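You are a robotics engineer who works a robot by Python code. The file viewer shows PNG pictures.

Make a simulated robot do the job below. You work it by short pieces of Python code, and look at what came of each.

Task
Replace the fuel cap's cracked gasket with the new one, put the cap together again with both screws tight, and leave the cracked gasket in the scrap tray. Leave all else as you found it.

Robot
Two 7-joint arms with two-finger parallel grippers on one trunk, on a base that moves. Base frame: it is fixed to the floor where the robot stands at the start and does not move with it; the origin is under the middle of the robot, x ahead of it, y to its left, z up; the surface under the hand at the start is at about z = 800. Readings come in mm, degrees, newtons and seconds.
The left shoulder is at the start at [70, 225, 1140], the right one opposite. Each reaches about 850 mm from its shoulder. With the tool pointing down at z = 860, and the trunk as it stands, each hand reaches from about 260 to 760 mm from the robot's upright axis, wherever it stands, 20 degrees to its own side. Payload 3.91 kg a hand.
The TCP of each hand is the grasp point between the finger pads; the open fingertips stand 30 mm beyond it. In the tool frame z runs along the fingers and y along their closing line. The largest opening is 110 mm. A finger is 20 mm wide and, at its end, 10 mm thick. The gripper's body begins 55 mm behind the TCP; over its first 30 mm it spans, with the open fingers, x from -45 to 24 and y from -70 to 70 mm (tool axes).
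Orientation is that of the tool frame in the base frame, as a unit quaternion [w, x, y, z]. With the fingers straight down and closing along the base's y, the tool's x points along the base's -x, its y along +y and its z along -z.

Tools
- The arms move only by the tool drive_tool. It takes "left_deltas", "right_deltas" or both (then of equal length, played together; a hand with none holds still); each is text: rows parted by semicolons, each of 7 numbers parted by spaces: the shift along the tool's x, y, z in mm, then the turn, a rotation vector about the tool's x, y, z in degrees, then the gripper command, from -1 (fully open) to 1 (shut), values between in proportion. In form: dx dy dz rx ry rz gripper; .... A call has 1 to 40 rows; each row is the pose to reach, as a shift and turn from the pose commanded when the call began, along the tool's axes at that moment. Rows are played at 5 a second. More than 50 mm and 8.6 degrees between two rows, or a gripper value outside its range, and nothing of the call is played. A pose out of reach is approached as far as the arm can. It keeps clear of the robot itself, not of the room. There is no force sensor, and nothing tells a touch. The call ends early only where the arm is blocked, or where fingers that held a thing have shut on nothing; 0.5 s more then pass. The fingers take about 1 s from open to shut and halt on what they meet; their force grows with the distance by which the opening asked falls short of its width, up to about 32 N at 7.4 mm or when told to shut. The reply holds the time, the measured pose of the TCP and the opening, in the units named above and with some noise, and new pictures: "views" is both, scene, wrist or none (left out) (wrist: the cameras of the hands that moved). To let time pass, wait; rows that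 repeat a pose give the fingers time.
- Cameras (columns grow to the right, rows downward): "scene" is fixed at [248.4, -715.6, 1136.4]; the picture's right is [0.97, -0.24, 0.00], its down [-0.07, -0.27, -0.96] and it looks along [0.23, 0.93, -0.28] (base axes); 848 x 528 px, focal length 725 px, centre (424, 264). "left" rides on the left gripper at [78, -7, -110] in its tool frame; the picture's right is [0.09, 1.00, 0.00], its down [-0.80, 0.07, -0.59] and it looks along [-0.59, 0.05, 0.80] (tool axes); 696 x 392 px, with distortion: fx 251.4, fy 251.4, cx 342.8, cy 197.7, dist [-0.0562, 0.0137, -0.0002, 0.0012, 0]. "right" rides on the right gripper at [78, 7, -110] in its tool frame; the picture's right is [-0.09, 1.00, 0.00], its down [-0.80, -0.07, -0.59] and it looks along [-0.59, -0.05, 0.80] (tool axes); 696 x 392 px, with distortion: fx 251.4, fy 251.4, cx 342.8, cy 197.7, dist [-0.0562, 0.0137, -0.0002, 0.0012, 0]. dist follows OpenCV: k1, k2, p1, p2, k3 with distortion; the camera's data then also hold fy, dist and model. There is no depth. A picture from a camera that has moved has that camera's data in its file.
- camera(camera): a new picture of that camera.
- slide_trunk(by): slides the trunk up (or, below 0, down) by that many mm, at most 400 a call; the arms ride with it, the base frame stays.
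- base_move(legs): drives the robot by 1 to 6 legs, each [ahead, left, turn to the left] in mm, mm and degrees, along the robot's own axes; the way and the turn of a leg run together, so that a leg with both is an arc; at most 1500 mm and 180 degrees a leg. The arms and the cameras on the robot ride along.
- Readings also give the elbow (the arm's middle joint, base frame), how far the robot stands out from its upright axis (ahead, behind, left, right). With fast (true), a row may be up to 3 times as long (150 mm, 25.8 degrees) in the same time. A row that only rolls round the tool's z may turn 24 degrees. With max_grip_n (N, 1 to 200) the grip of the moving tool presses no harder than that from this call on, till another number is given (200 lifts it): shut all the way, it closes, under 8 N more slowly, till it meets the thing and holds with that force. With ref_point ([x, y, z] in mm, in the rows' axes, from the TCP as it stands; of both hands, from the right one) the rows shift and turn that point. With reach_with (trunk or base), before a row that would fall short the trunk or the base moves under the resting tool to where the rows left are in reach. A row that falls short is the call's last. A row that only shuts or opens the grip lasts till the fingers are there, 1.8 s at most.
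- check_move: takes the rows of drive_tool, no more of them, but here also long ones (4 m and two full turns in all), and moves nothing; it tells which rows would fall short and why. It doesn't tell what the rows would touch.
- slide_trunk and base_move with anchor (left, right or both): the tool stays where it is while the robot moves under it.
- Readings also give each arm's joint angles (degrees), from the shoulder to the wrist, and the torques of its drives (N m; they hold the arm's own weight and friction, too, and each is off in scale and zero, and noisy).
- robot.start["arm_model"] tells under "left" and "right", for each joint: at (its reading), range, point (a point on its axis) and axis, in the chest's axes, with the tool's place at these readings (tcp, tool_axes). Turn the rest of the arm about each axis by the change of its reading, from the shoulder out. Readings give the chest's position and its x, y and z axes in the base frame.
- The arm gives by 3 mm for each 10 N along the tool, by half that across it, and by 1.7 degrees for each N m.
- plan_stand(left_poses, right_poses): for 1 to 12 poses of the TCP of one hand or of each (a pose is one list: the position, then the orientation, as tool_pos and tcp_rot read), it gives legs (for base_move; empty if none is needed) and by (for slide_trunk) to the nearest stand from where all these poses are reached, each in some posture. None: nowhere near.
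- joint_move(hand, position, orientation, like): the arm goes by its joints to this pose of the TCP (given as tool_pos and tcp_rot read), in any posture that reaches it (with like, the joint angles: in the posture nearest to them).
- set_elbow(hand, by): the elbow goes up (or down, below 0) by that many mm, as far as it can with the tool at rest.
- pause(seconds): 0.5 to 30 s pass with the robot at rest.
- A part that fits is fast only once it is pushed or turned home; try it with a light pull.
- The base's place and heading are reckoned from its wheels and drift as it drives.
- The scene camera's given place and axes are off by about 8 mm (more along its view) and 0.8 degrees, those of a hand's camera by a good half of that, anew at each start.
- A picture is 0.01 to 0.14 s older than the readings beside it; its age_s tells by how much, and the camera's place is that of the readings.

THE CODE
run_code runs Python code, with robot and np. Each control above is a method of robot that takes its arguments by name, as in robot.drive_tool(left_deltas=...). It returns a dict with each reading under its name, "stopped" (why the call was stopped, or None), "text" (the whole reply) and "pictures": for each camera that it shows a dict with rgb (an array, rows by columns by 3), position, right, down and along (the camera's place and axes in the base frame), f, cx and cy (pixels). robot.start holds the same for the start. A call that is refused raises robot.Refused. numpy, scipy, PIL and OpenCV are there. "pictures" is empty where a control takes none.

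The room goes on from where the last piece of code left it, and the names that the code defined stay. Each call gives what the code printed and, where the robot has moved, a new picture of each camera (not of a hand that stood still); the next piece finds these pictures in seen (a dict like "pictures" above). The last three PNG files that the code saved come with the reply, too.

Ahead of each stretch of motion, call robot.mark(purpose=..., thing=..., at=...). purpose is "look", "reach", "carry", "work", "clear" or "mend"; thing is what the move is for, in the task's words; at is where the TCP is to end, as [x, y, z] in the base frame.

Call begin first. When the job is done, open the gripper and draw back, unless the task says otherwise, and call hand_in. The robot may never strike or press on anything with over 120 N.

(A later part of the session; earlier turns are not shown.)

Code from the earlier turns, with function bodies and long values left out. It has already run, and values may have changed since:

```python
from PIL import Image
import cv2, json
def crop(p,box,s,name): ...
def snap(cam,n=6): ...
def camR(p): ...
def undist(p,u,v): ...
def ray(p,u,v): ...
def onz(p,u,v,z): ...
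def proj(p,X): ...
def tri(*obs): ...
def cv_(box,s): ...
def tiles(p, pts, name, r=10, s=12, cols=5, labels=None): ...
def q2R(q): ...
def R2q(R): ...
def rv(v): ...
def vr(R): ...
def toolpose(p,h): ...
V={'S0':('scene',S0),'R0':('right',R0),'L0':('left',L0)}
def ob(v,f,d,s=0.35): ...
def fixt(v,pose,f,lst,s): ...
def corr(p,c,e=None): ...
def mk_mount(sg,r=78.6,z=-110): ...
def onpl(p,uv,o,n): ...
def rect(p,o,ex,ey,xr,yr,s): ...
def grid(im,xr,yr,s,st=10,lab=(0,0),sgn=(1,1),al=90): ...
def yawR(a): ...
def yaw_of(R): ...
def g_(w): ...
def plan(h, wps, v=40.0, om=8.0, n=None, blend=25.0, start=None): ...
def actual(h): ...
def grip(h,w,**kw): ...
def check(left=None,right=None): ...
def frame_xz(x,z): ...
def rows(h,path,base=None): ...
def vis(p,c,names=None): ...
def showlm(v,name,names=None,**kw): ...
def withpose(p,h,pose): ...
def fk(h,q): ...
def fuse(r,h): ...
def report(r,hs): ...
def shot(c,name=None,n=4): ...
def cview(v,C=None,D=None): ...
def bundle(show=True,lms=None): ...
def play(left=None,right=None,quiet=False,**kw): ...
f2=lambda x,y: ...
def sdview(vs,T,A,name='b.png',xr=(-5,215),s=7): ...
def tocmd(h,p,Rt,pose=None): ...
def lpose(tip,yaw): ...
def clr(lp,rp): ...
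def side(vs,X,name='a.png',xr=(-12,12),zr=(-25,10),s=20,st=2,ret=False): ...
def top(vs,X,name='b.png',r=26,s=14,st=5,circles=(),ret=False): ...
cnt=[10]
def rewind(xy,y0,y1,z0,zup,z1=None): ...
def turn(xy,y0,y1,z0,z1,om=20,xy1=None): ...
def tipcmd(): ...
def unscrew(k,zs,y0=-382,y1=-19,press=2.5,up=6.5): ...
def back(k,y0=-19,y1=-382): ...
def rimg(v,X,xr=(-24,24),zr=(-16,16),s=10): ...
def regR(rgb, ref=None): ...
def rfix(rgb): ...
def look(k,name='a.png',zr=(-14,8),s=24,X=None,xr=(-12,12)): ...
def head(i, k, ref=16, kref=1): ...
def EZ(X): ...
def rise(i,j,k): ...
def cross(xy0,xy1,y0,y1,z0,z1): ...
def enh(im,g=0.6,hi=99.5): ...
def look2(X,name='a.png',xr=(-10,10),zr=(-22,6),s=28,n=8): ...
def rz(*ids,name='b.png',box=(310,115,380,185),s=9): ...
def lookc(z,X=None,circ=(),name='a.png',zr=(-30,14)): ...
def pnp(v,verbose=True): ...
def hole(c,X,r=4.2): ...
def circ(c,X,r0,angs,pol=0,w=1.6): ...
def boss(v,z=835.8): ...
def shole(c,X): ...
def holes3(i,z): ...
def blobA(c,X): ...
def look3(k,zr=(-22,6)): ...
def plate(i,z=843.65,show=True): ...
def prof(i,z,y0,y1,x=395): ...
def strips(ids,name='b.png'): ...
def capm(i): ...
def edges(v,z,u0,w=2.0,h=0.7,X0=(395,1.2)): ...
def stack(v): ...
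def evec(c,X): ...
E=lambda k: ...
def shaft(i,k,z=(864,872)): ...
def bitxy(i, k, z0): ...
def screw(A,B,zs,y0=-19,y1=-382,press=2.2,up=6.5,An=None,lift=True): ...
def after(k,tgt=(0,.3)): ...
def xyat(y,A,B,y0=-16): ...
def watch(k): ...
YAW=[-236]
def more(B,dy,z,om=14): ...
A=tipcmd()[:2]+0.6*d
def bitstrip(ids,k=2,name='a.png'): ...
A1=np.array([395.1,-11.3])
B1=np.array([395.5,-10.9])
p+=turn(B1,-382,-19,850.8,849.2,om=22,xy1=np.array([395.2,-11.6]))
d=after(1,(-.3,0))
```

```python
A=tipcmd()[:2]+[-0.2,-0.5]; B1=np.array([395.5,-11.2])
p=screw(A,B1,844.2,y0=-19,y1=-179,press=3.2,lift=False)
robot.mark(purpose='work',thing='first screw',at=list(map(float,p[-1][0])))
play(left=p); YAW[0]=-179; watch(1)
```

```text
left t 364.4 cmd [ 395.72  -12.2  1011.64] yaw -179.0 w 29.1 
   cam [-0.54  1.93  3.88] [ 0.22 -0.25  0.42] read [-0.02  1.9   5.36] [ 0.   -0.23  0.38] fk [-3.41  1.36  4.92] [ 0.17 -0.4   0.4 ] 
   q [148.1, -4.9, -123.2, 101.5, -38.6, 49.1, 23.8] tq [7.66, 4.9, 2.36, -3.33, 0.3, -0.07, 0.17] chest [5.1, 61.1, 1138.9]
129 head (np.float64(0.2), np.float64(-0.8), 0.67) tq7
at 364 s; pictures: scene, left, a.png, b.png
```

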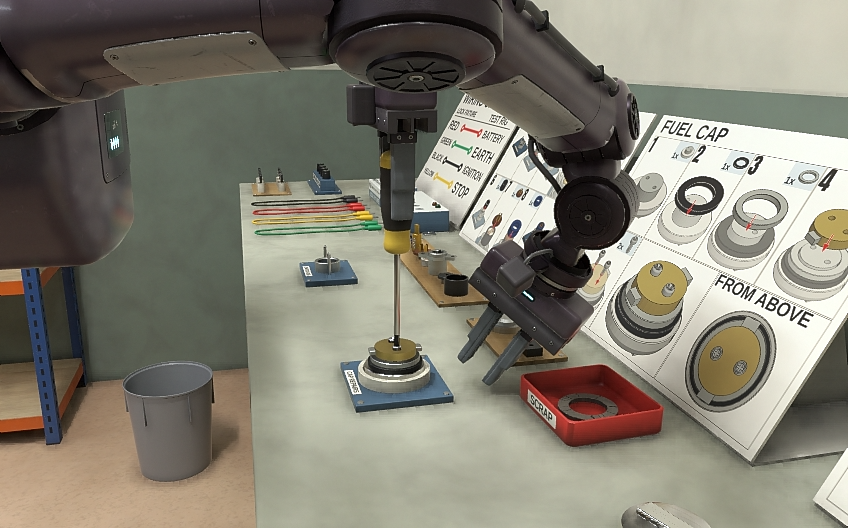

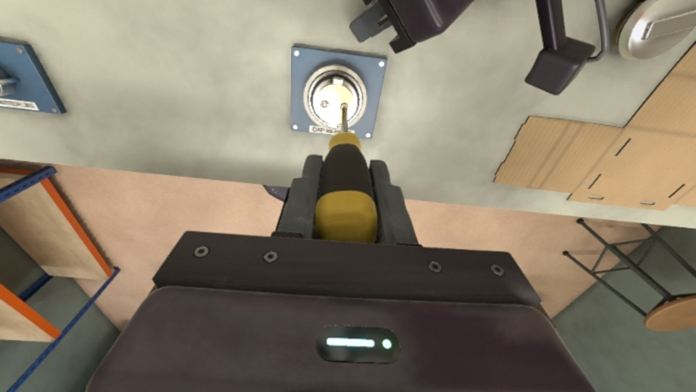

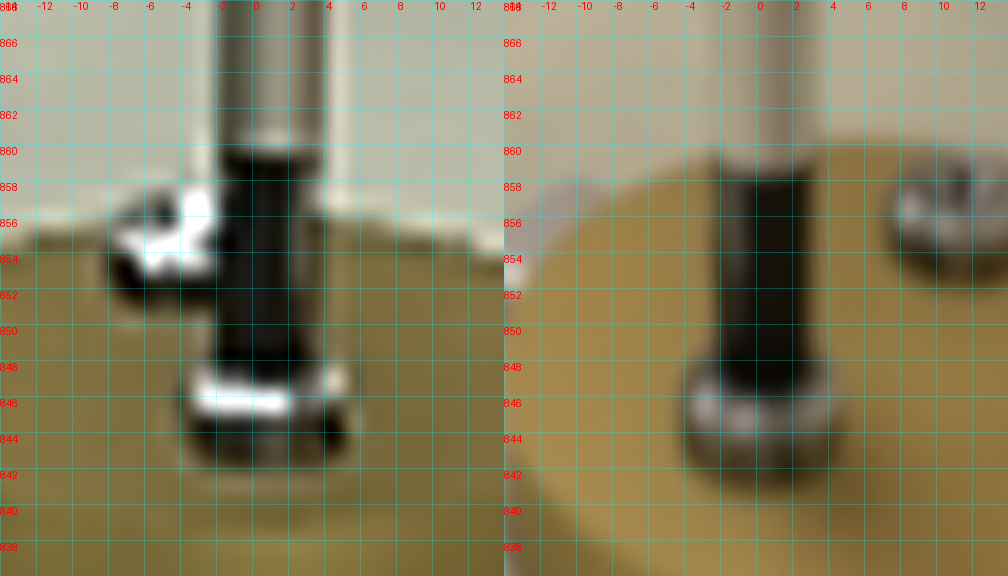

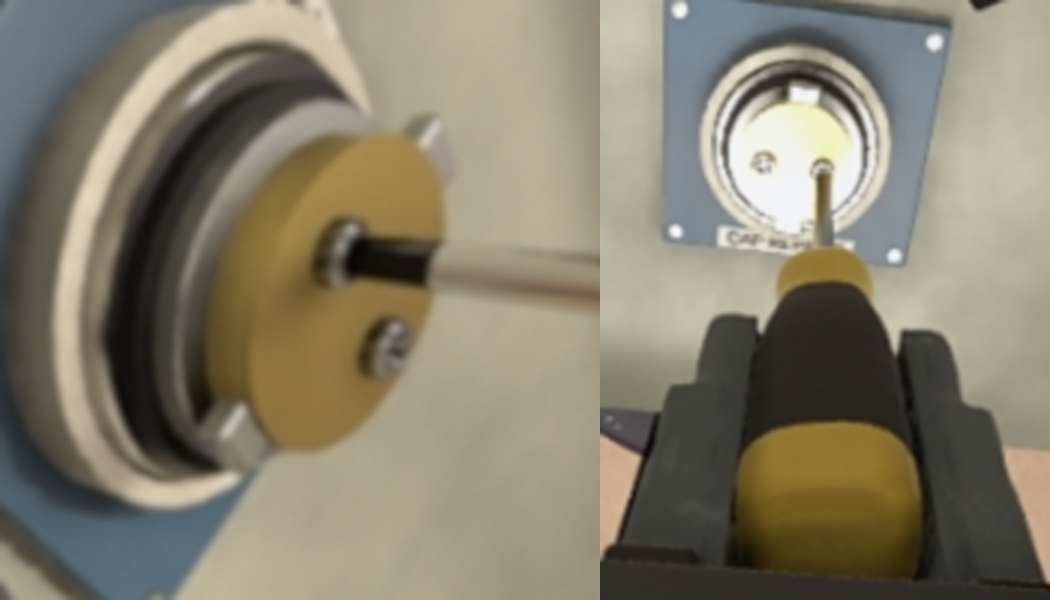

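```python
more(B1,65,840.2,om=12); watch(1); bitstrip([119,24,123,120,118,110,124,125,cnt[0]],name='c.png')
```

```text
left t 366.5 cmd [ 394.69  -11.82 1011.2 ] yaw 116.0 w 29.1 
   cam [-0.12  2.72  5.83] [-0.06 -0.28  0.08] read [0.61 0.52 6.1 ] [-0.02 -0.26  0.15] fk [-2.84  1.32  5.75] [-0.12 -0.44  0.16] 
   q [150.4, -5.6, -125.4, 102.4, -33.6, 49.8, -38.8] tq [6.44, 4.3, 1.74, -1.83, -0.12, 0.14, 0.1] chest [5.3, 60.8, 1138.6]
yaw -244
130 head (np.float64(0.1), np.float64(-0.9), 0.7) tq7
at 366 s; pictures: scene, left, a.png, b.png, c.png
```

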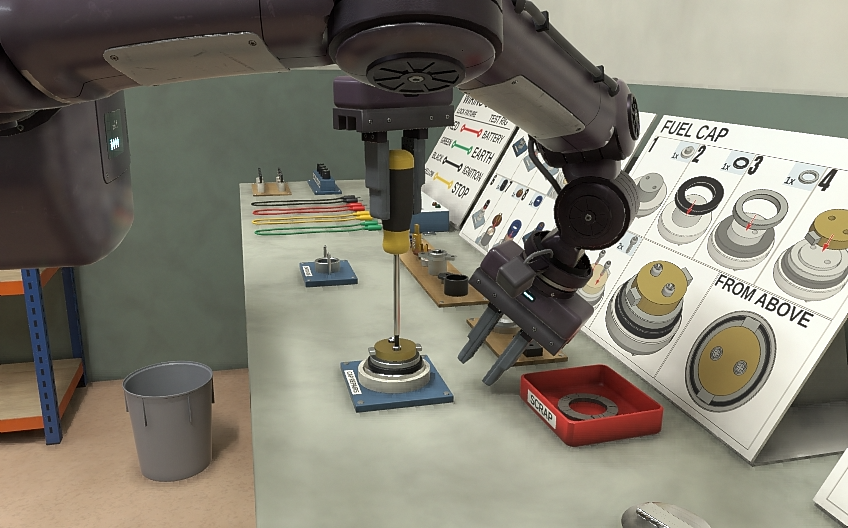

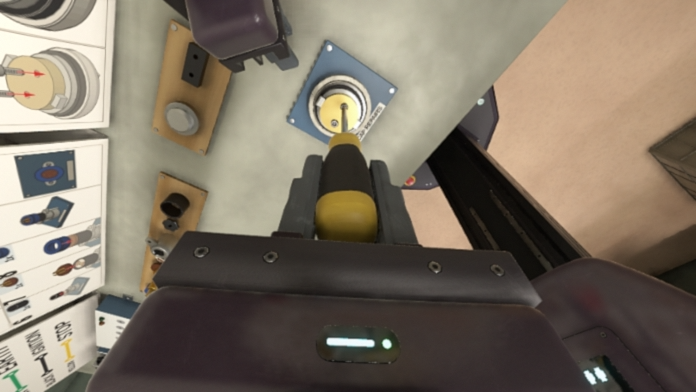

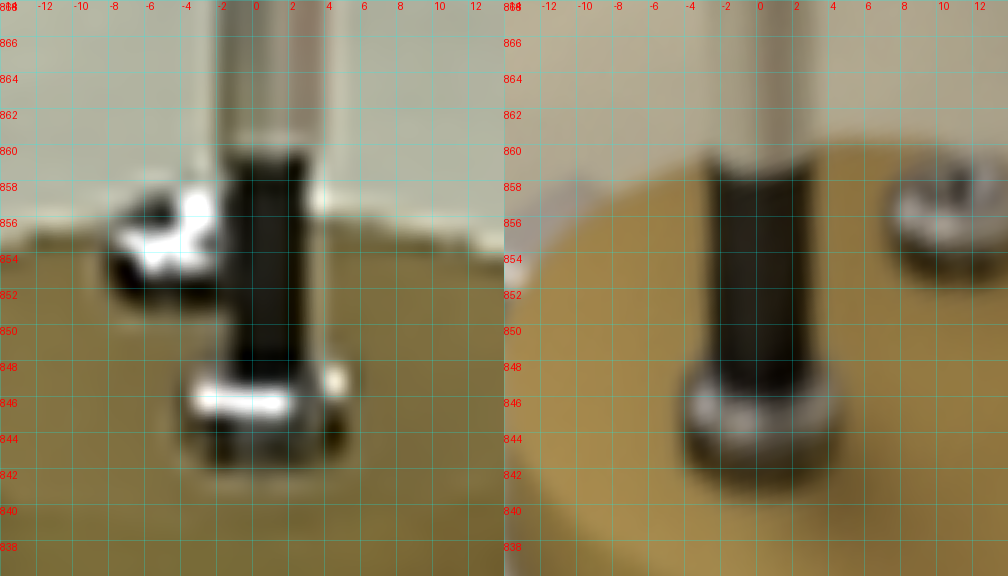

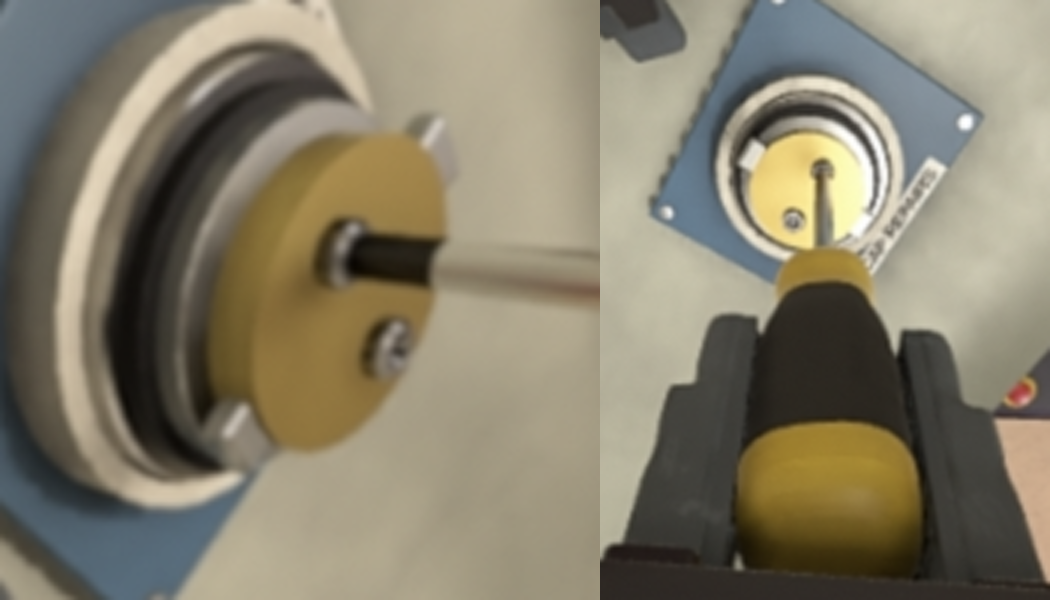

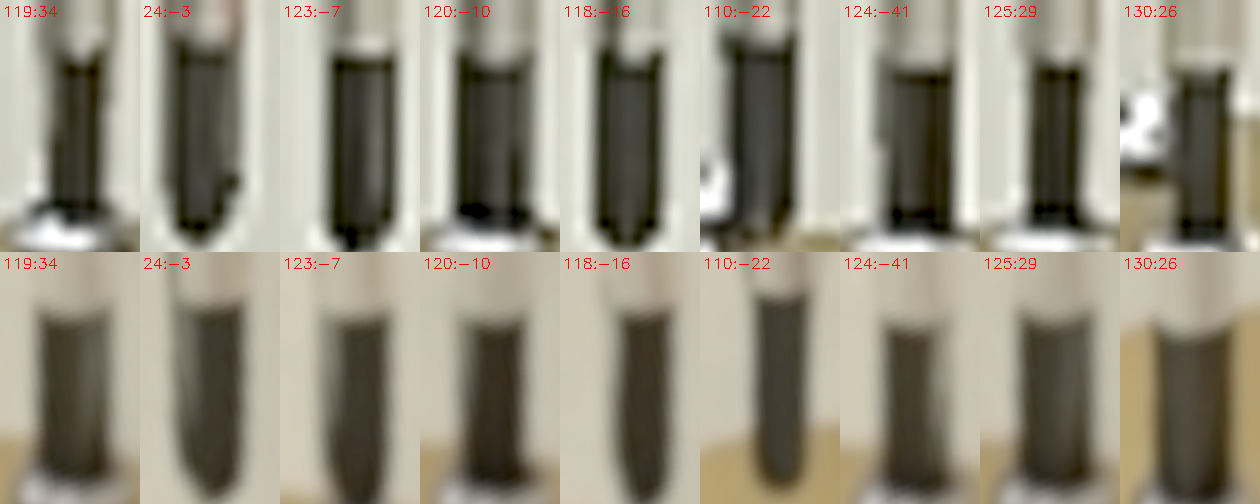

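```python
more(B1,60,840.2,om=12); watch(1)
```

```text
left t 368.2 cmd [ 394.56  -10.81 1011.2 ] yaw 56.0 w 29.1 
   cam [-2.17  1.01  5.07] [-0.25 -0.1   0.51] read [-1.56  1.71  4.6 ] [-0.25 -0.26  0.46] fk [-3.94  0.91  5.6 ] [-0.29 -0.38  0.42] 
   q [150.6, -5.4, -125.5, 102.8, -33.1, 49.7, -98.2] tq [7.44, 5.33, 1.76, -2.68, -0.03, -0.03, -0.09] chest [5.2, 60.8, 1138.5]
yaw -304
131 head (np.float64(-0.2), np.float64(-0.7), 0.71) tq7
at 368 s; pictures: scene, left, a.png, b.png
```

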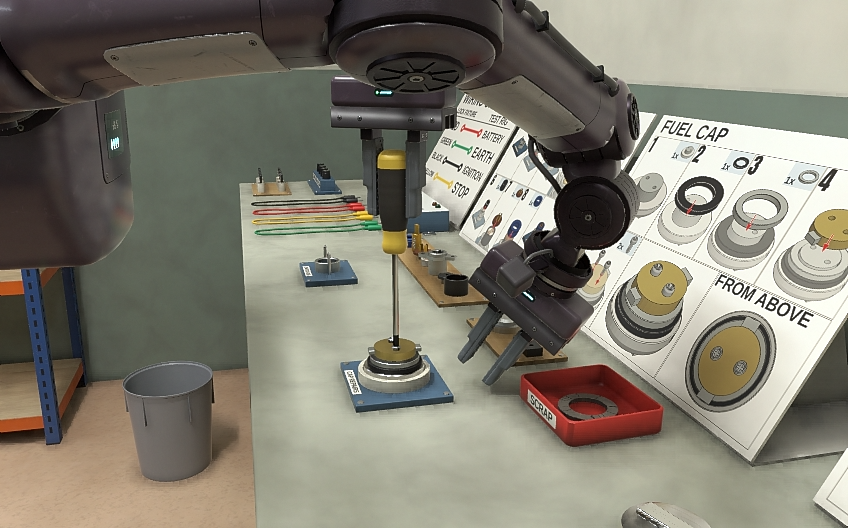

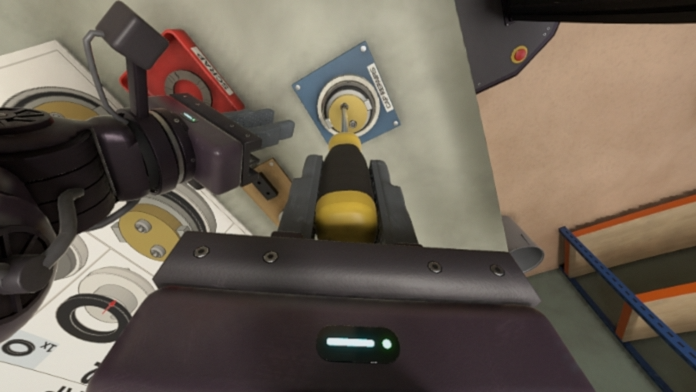

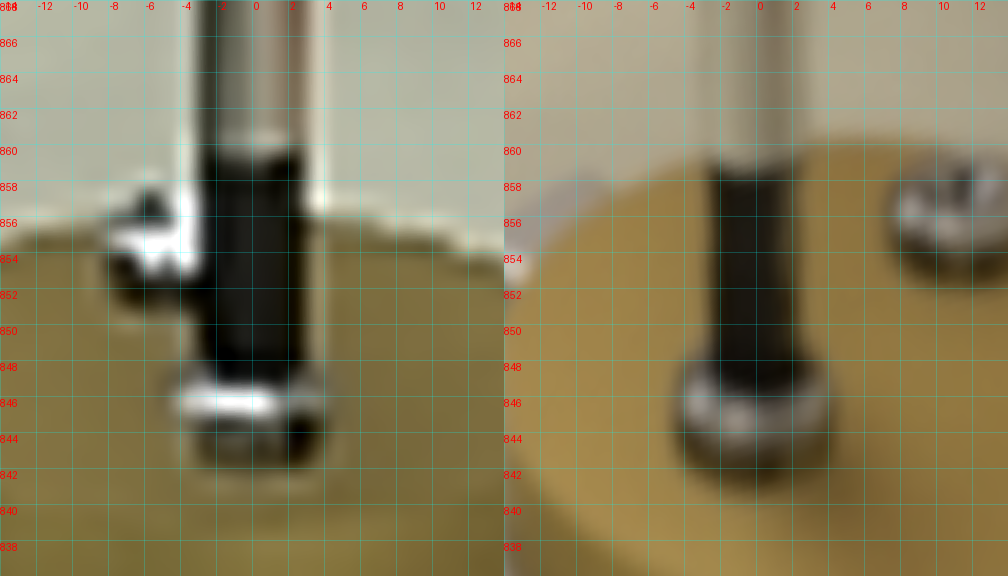

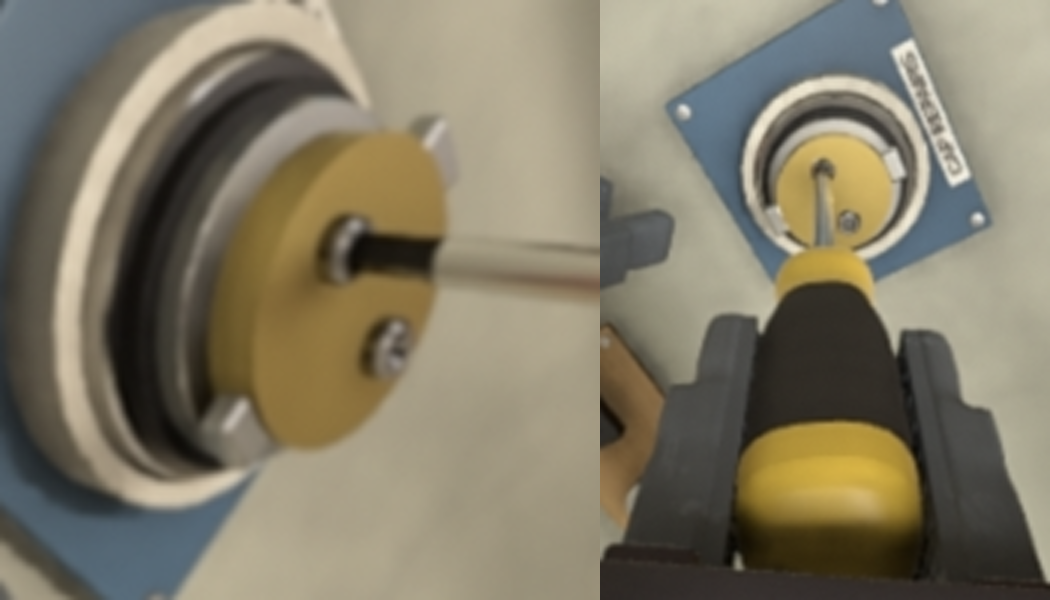

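```python
more(B1,52,840.0,om=10); watch(1); bitstrip([119,24,123,120,118,110,124,125,126,129,cnt[0]],name='c.png')
```

```text
left t 369.9 cmd [ 395.23  -10.22 1011.  ] yaw 4.0 w 28.8 
   cam [-0.36  2.21  4.74] [-0.4   0.35  1.31] read [1.57 2.22 5.8 ] [-0.47  0.33  1.39] fk [-2.09  1.84  5.43] [-0.4   0.04  1.31] 
   q [152.8, -6.8, -128.8, 103.0, -26.8, 50.9, -146.6] tq [7.71, 5.15, 1.12, -3.05, -0.15, -0.59, -0.4] chest [5.1, 60.6, 1139.0]
yaw -356
132 head (np.float64(-0.2), np.float64(-0.7), 0.68) tq7
at 370 s; pictures: scene, left, a.png, b.png, c.png
```

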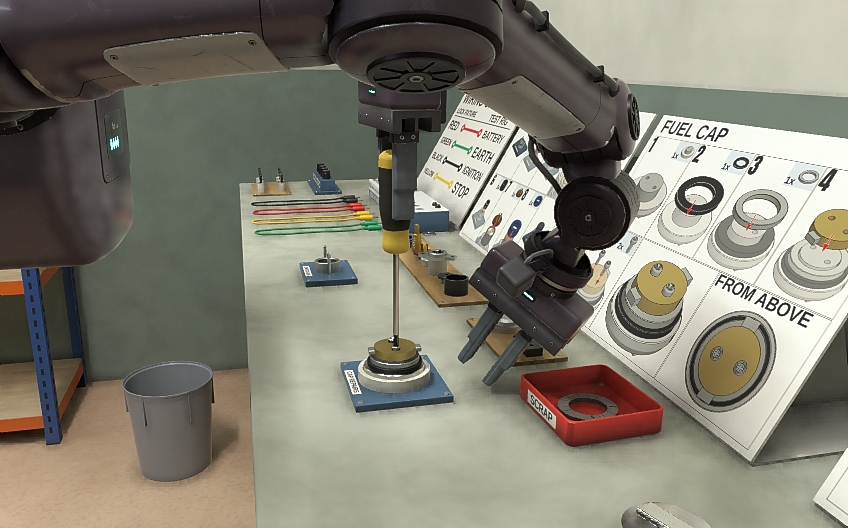

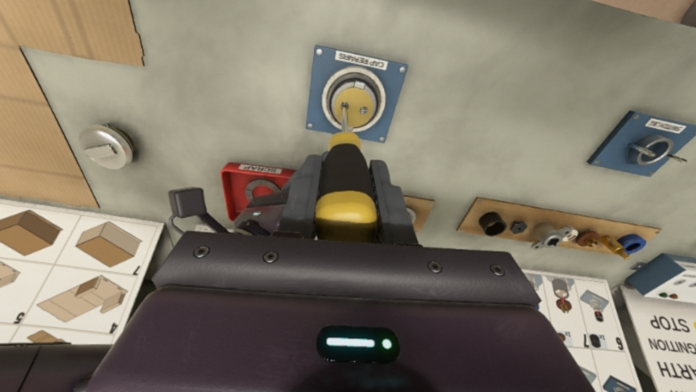

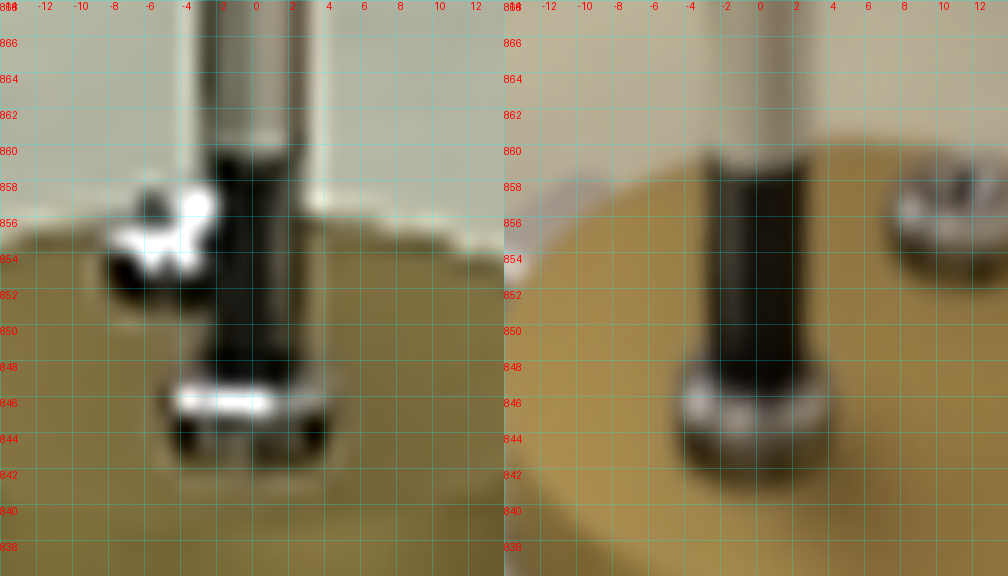

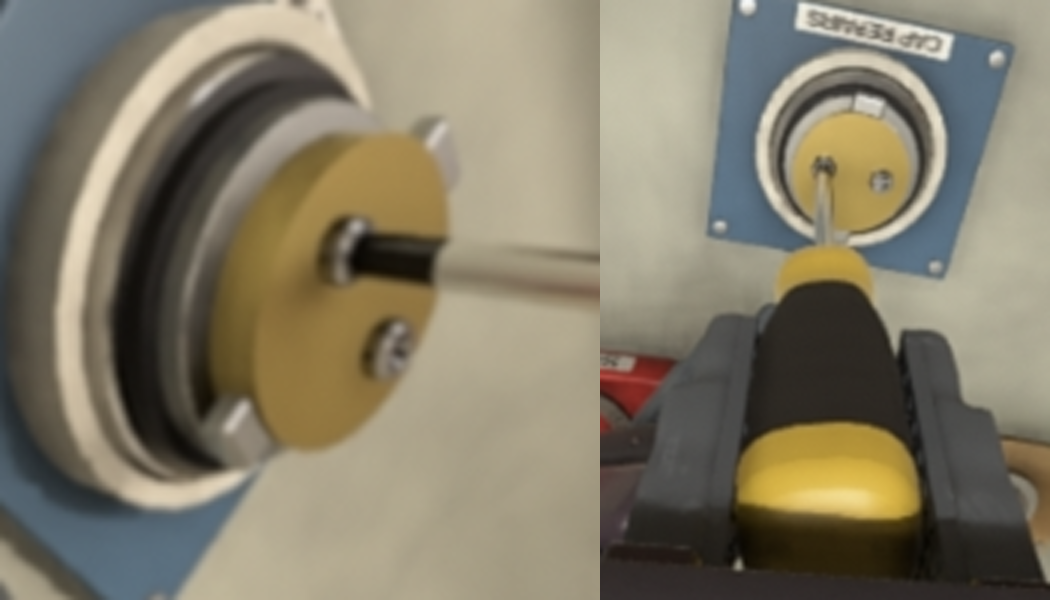

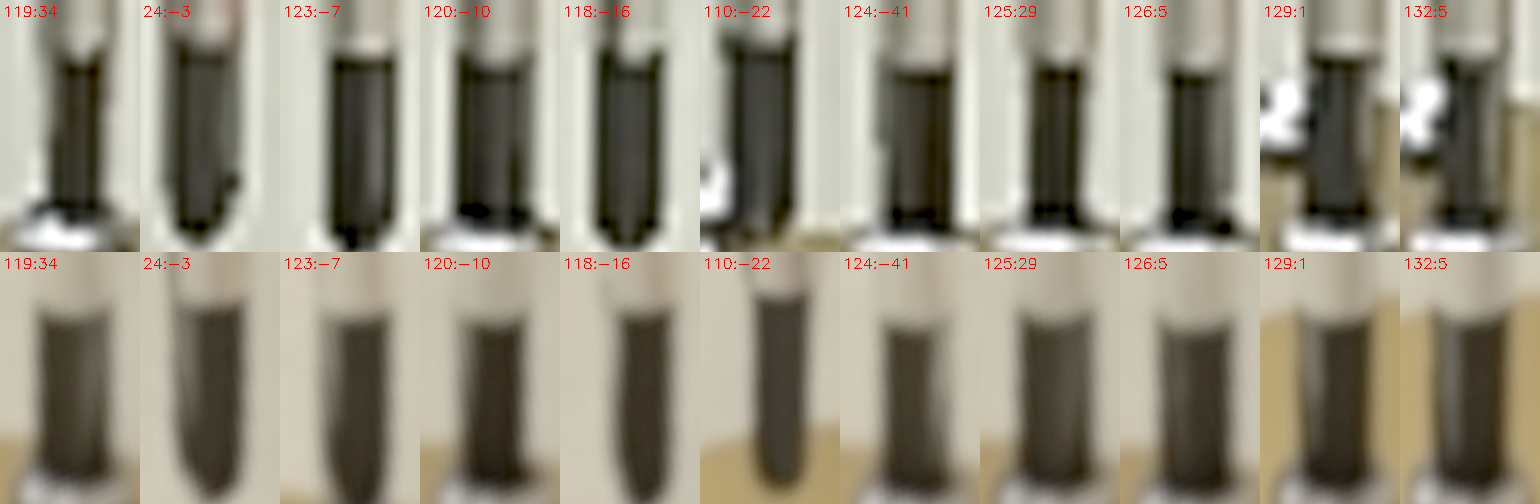

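```python
more(B1+[-0.3,-0.2],15,840.0,om=8); watch(1); bitstrip([24,123,120,118,110,126,129,132,cnt[0]],name='c.png')
```

```text
left t 371.1 cmd [ 395.19  -10.38 1011.  ] yaw -11.0 w 29.0 
   cam [1.57 2.03 4.68] [-0.24  0.26  1.49] read [1.41 0.38 5.4 ] [-0.32  0.26  1.36] fk [-1.32  0.84  6.41] [-0.33 -0.03  1.43] 
   q [154.6, -8.3, -130.8, 102.9, -22.3, 51.7, -159.1] tq [6.48, 5.44, 1.5, -2.0, 0.3, -0.33, -0.57] chest [4.9, 60.8, 1139.1]
yaw -371
133 head (np.float64(-0.2), np.float64(-0.8), 0.69) tq7
at 371 s; pictures: scene, left, a.png, b.png, c.png
```

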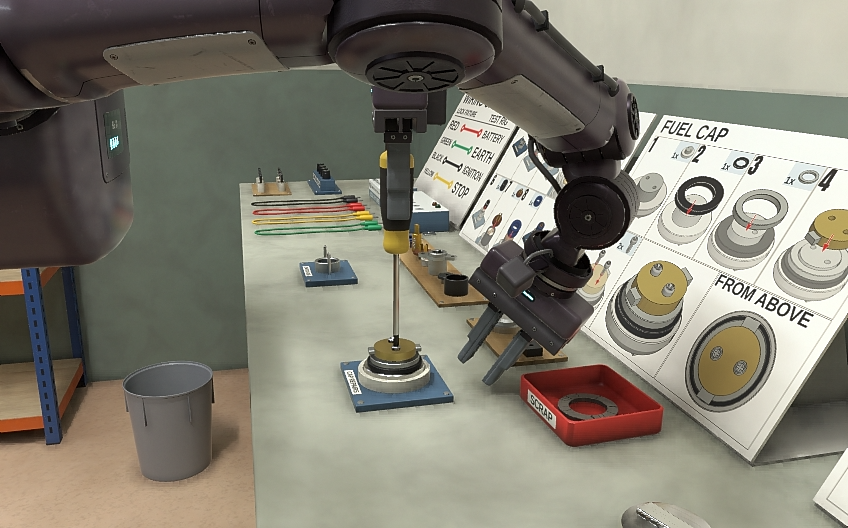

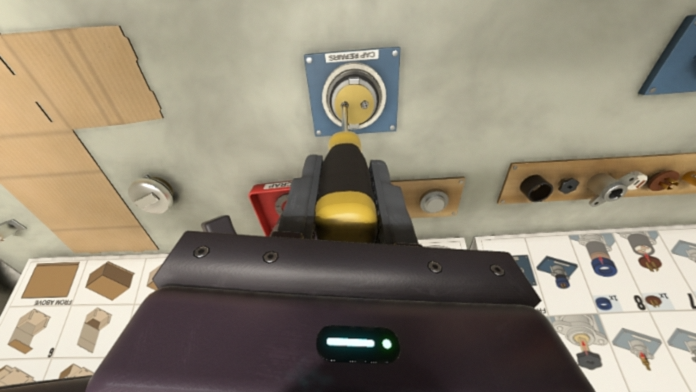

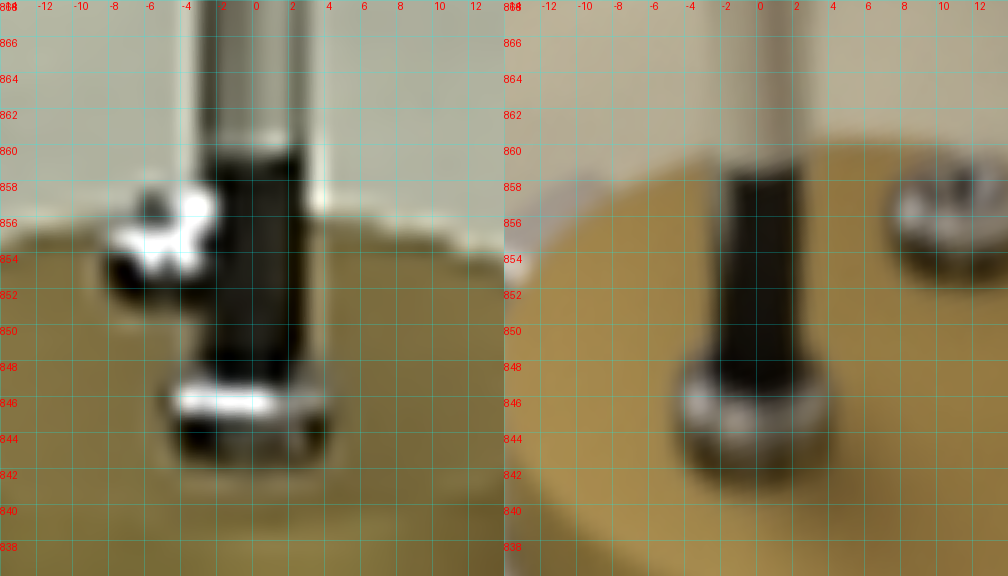

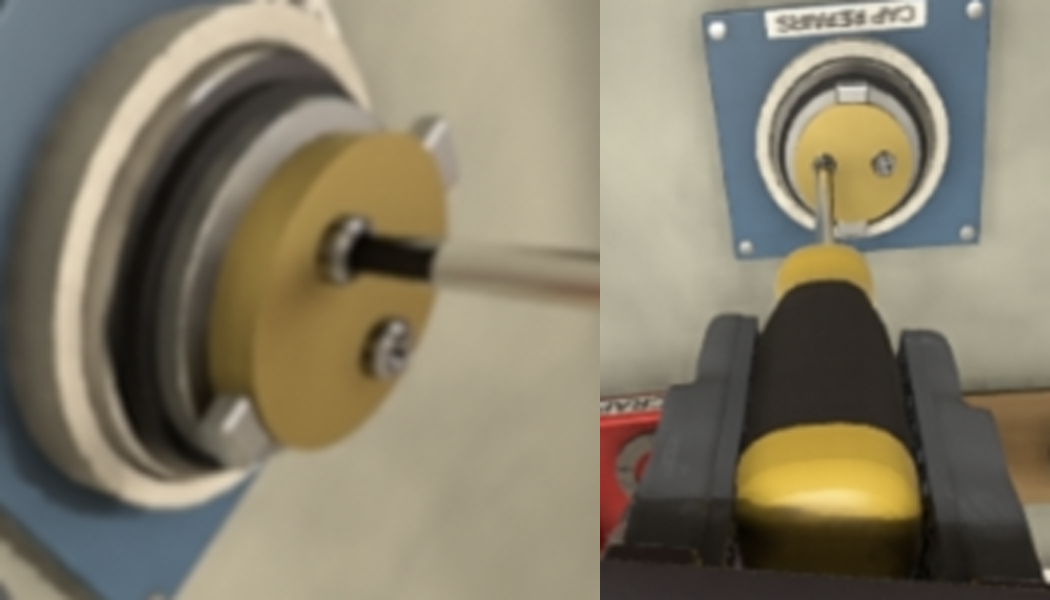

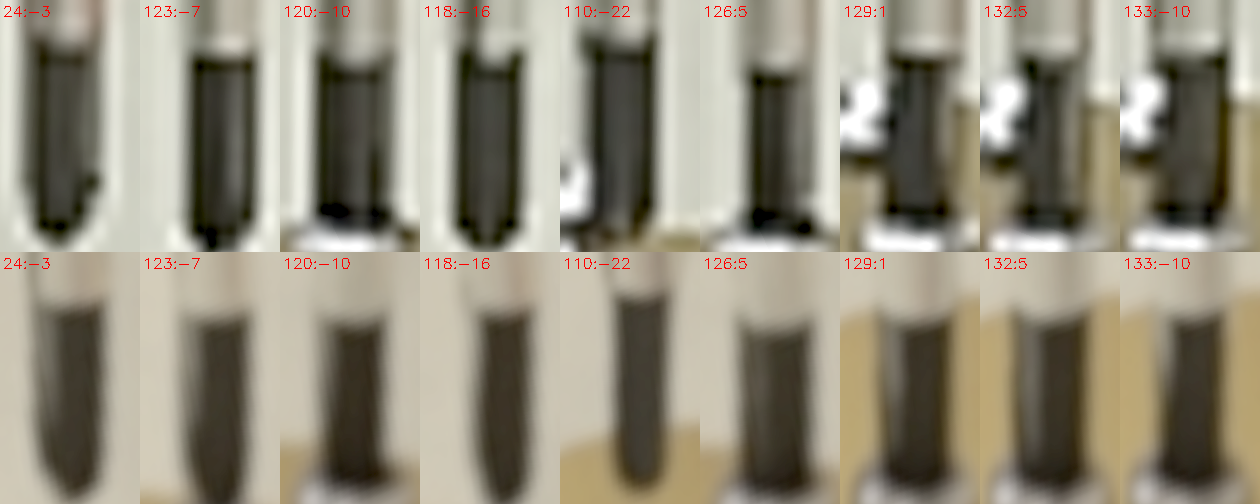

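```python
A=tipcmd()[:2]; A2=np.array([395.0,11.1])
p=[lpose([*A,841.5],-369),lpose([*A,846],-368),lpose([*A,852],-368)]+cross(A,A2,-368,-174,853,849.3)
robot.mark(purpose='reach',thing='second screw with the screwdriver',at=list(map(float,p[-1][0])))
play(left=p); YAW[0]=-174
d=after(2,(.2,.3)); print(head(cnt[0],1))
Image.fromarray(np.hstack([cv2.resize(V['R%d'%j][1]['rgb'][20:125,420:510],None,fx=7,fy=7,interpolation=cv2.INTER_CUBIC) for j in (9,cnt[0])])).save('b.png')
```

```text
left t 374.6 cmd [ 395.3    10.13 1020.3 ] yaw -174.0 w 29.0 
   cam [ 0.01  2.45 -0.36] [0.29 0.09 0.13] read [1.7  0.47 0.1 ] [ 0.11  0.12 -0.04] fk [-3.47  0.71  1.28] [ 0.19 -0.17 -0.07] 
   q [130.9, 4.8, -105.4, 100.0, -71.0, 37.9, 12.1] tq [11.95, 5.45, 6.44, -3.34, -0.4, 0.03, 0.2] chest [4.9, 60.4, 1139.4]
134 head (np.float64(0.5), np.float64(-0.6), 0.6) bit [1.99 1.52] corr [-1.72  0.53]
(np.float64(-0.6), np.float64(-0.3), 0.5)
at 375 s; pictures: scene, left, a.png, b.png
```

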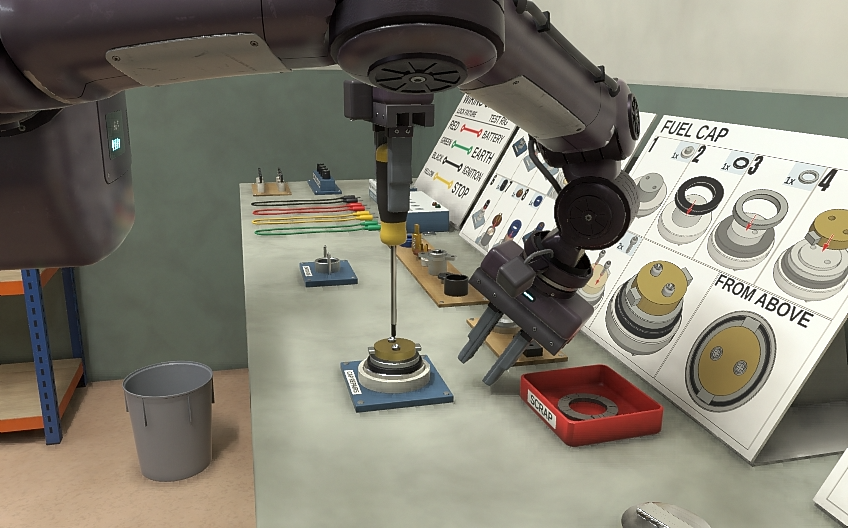

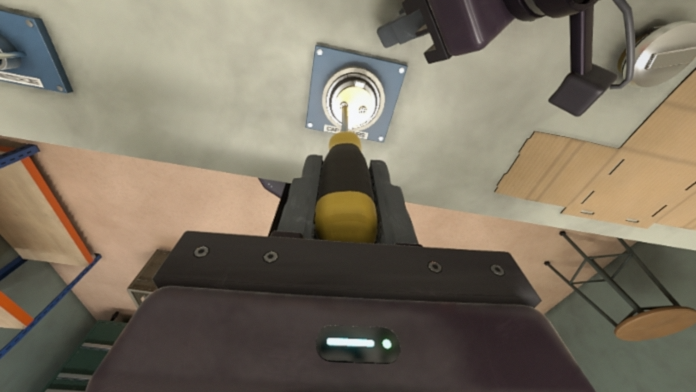

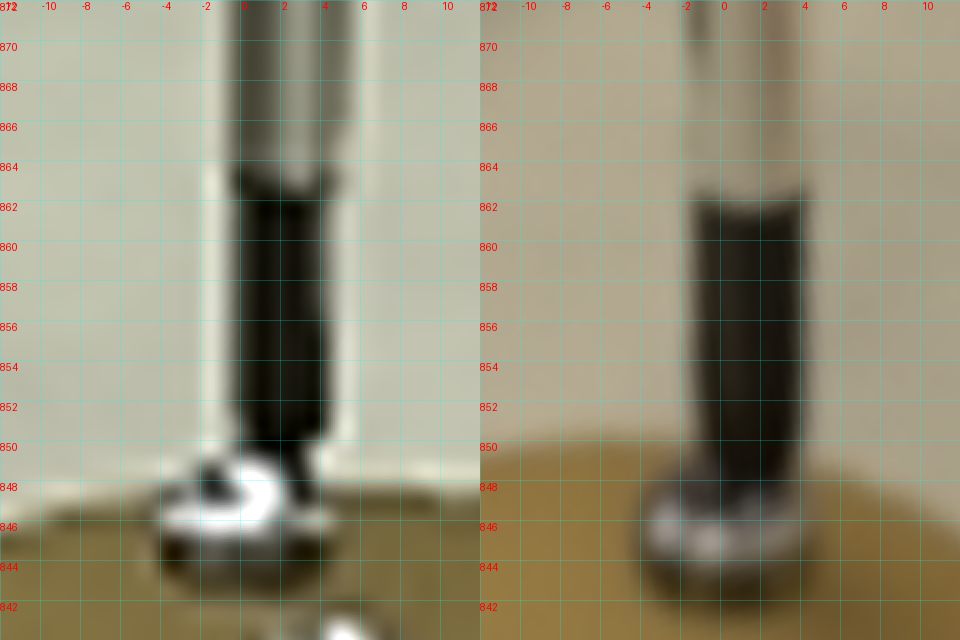

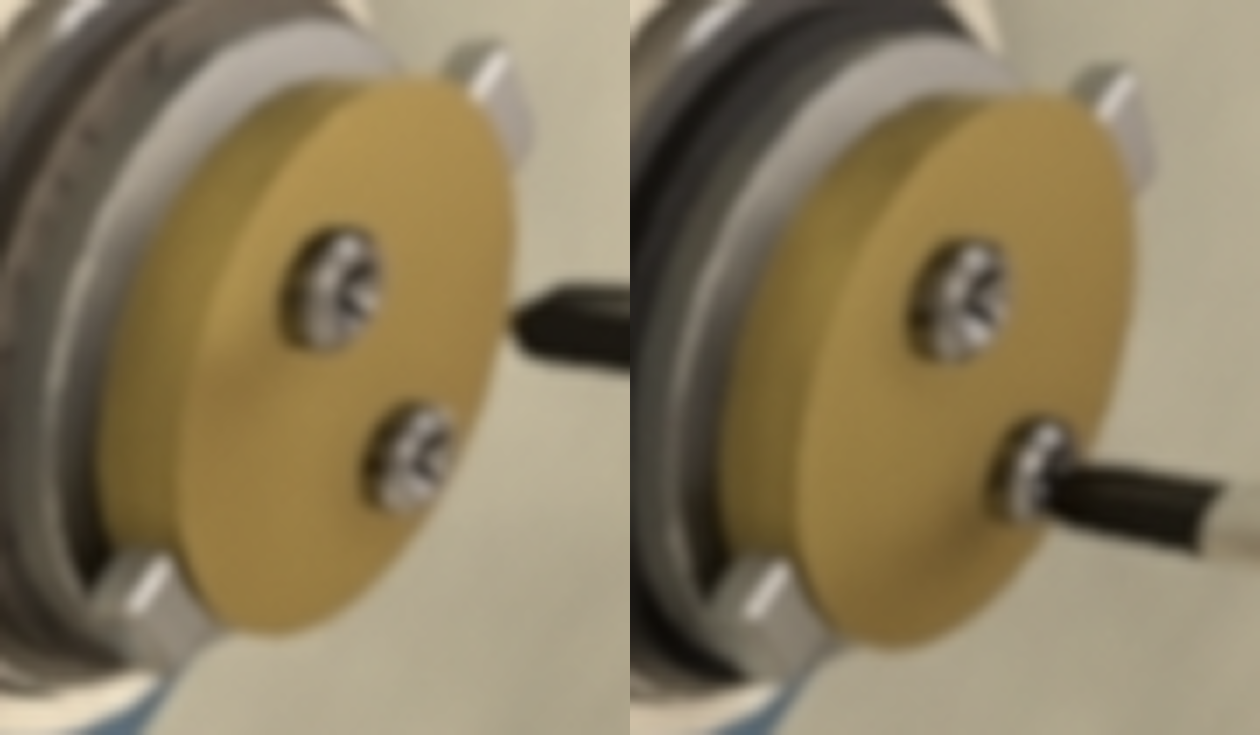

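```python
A=tipcmd()[:2]+[-1.3,0.4]
p=[lpose([*A,z],y) for z,y in ((849,-176),(846.5,-177),(843,-178),(840.3,-179))]+turn(A,-179,-196,840.3,840.0,om=8)
robot.mark(purpose='work',thing='second screw',at=list(map(float,p[-1][0])))
play(left=p); YAW[0]=-196; watch(2); bitstrip([125,24,123,120,118,126,134,cnt[0]],name='c.png')
```

```text
left t 376.5 cmd [ 393.62   10.48 1011.  ] yaw 164.0 w 29.0 
   cam [-2.11  3.12  6.29] [ 0.18 -0.34  0.33] read [-0.22  1.32  6.  ] [ 0.18 -0.37  0.13] fk [-3.97  1.83  7.92] [ 0.14 -0.67  0.19] 
   q [132.8, 4.5, -107.3, 101.4, -67.7, 38.5, -7.6] tq [8.26, 2.27, 3.69, -1.74, 0.37, -0.3, 0.17] chest [4.7, 62.2, 1139.2]
135 head (np.float64(0.2), np.float64(-0.4), 0.64) tq7
at 376 s; pictures: scene, left, a.png, b.png, c.png
```

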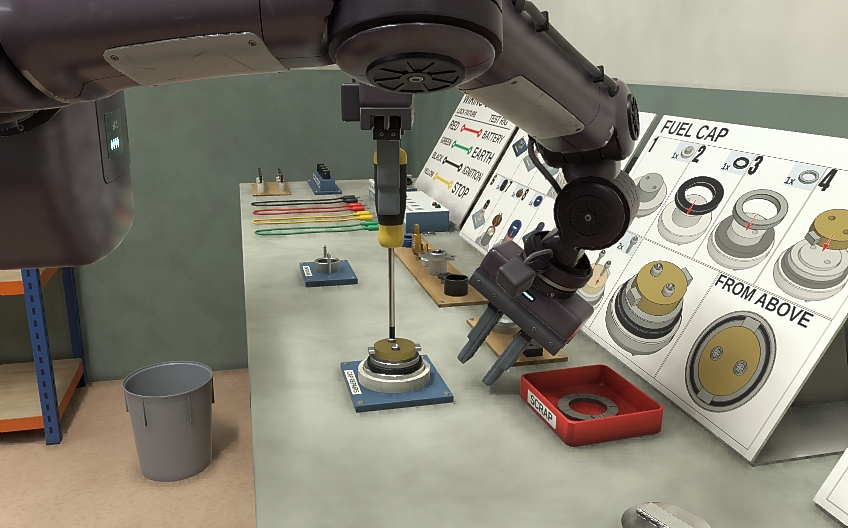

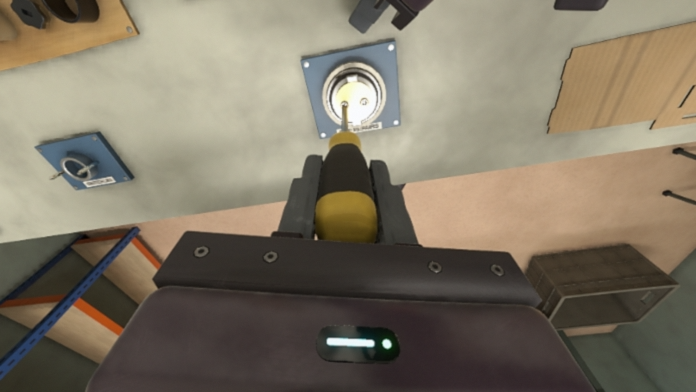

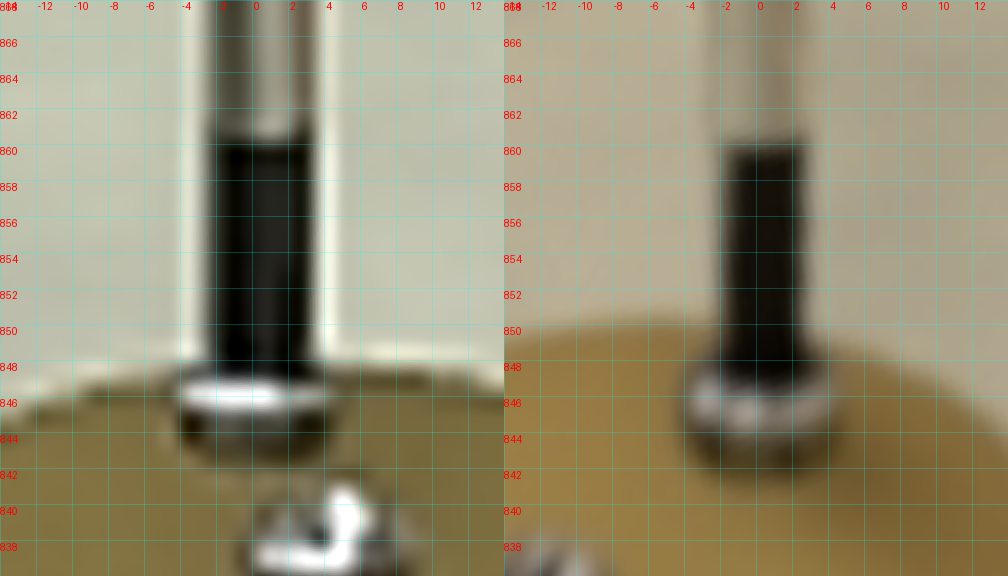

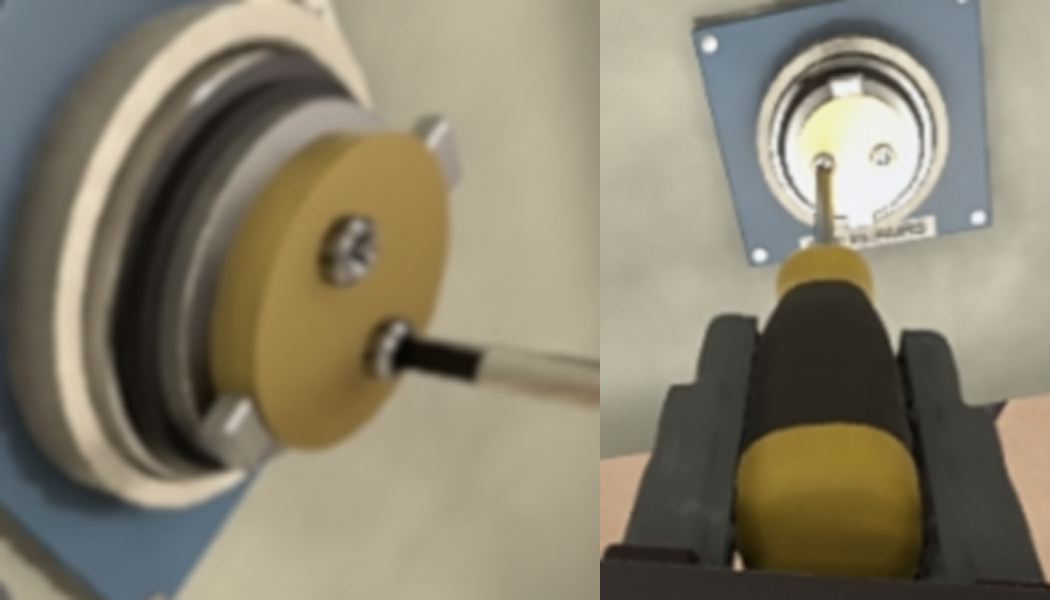

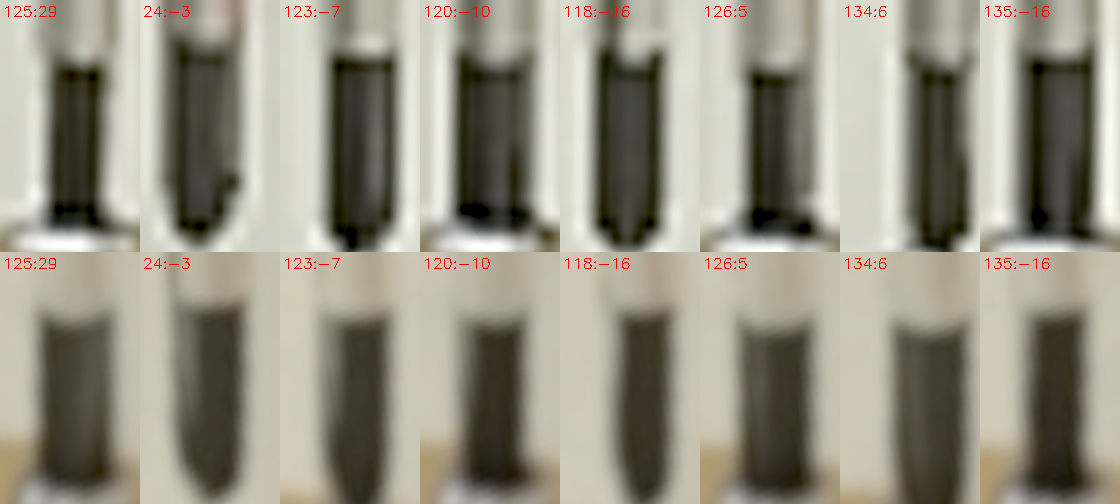

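```python
A=A+[0.7,-0.3]
robot.mark(purpose='work',thing='second screw',at=list(map(float,lpose([*A,840.2],-272)[0])))
more(A,76,840.2,om=10); watch(2); bitstrip([125,24,123,120,118,126,134,135,cnt[0]],name='c.png')
```

```text
left t 378.8 cmd [ 393.39   11.04 1011.2 ] yaw 88.0 w 29.0 
   cam [-0.78  2.31  5.15] [ 0.13 -0.32  1.23] read [0.41 1.26 5.2 ] [ 0.16 -0.33  1.19] fk [-3.13  2.15  7.32] [ 0.11 -0.58  1.24] 
   q [142.7, 1.8, -117.5, 104.2, -51.3, 44.5, -75.5] tq [8.38, 3.55, 3.57, -2.15, 0.53, 0.08, -0.52] chest [4.9, 61.5, 1140.6]
yaw -272
136 head (np.float64(0.1), np.float64(-0.6), 0.64) tq7
at 379 s; pictures: scene, left, a.png, b.png, c.png
```

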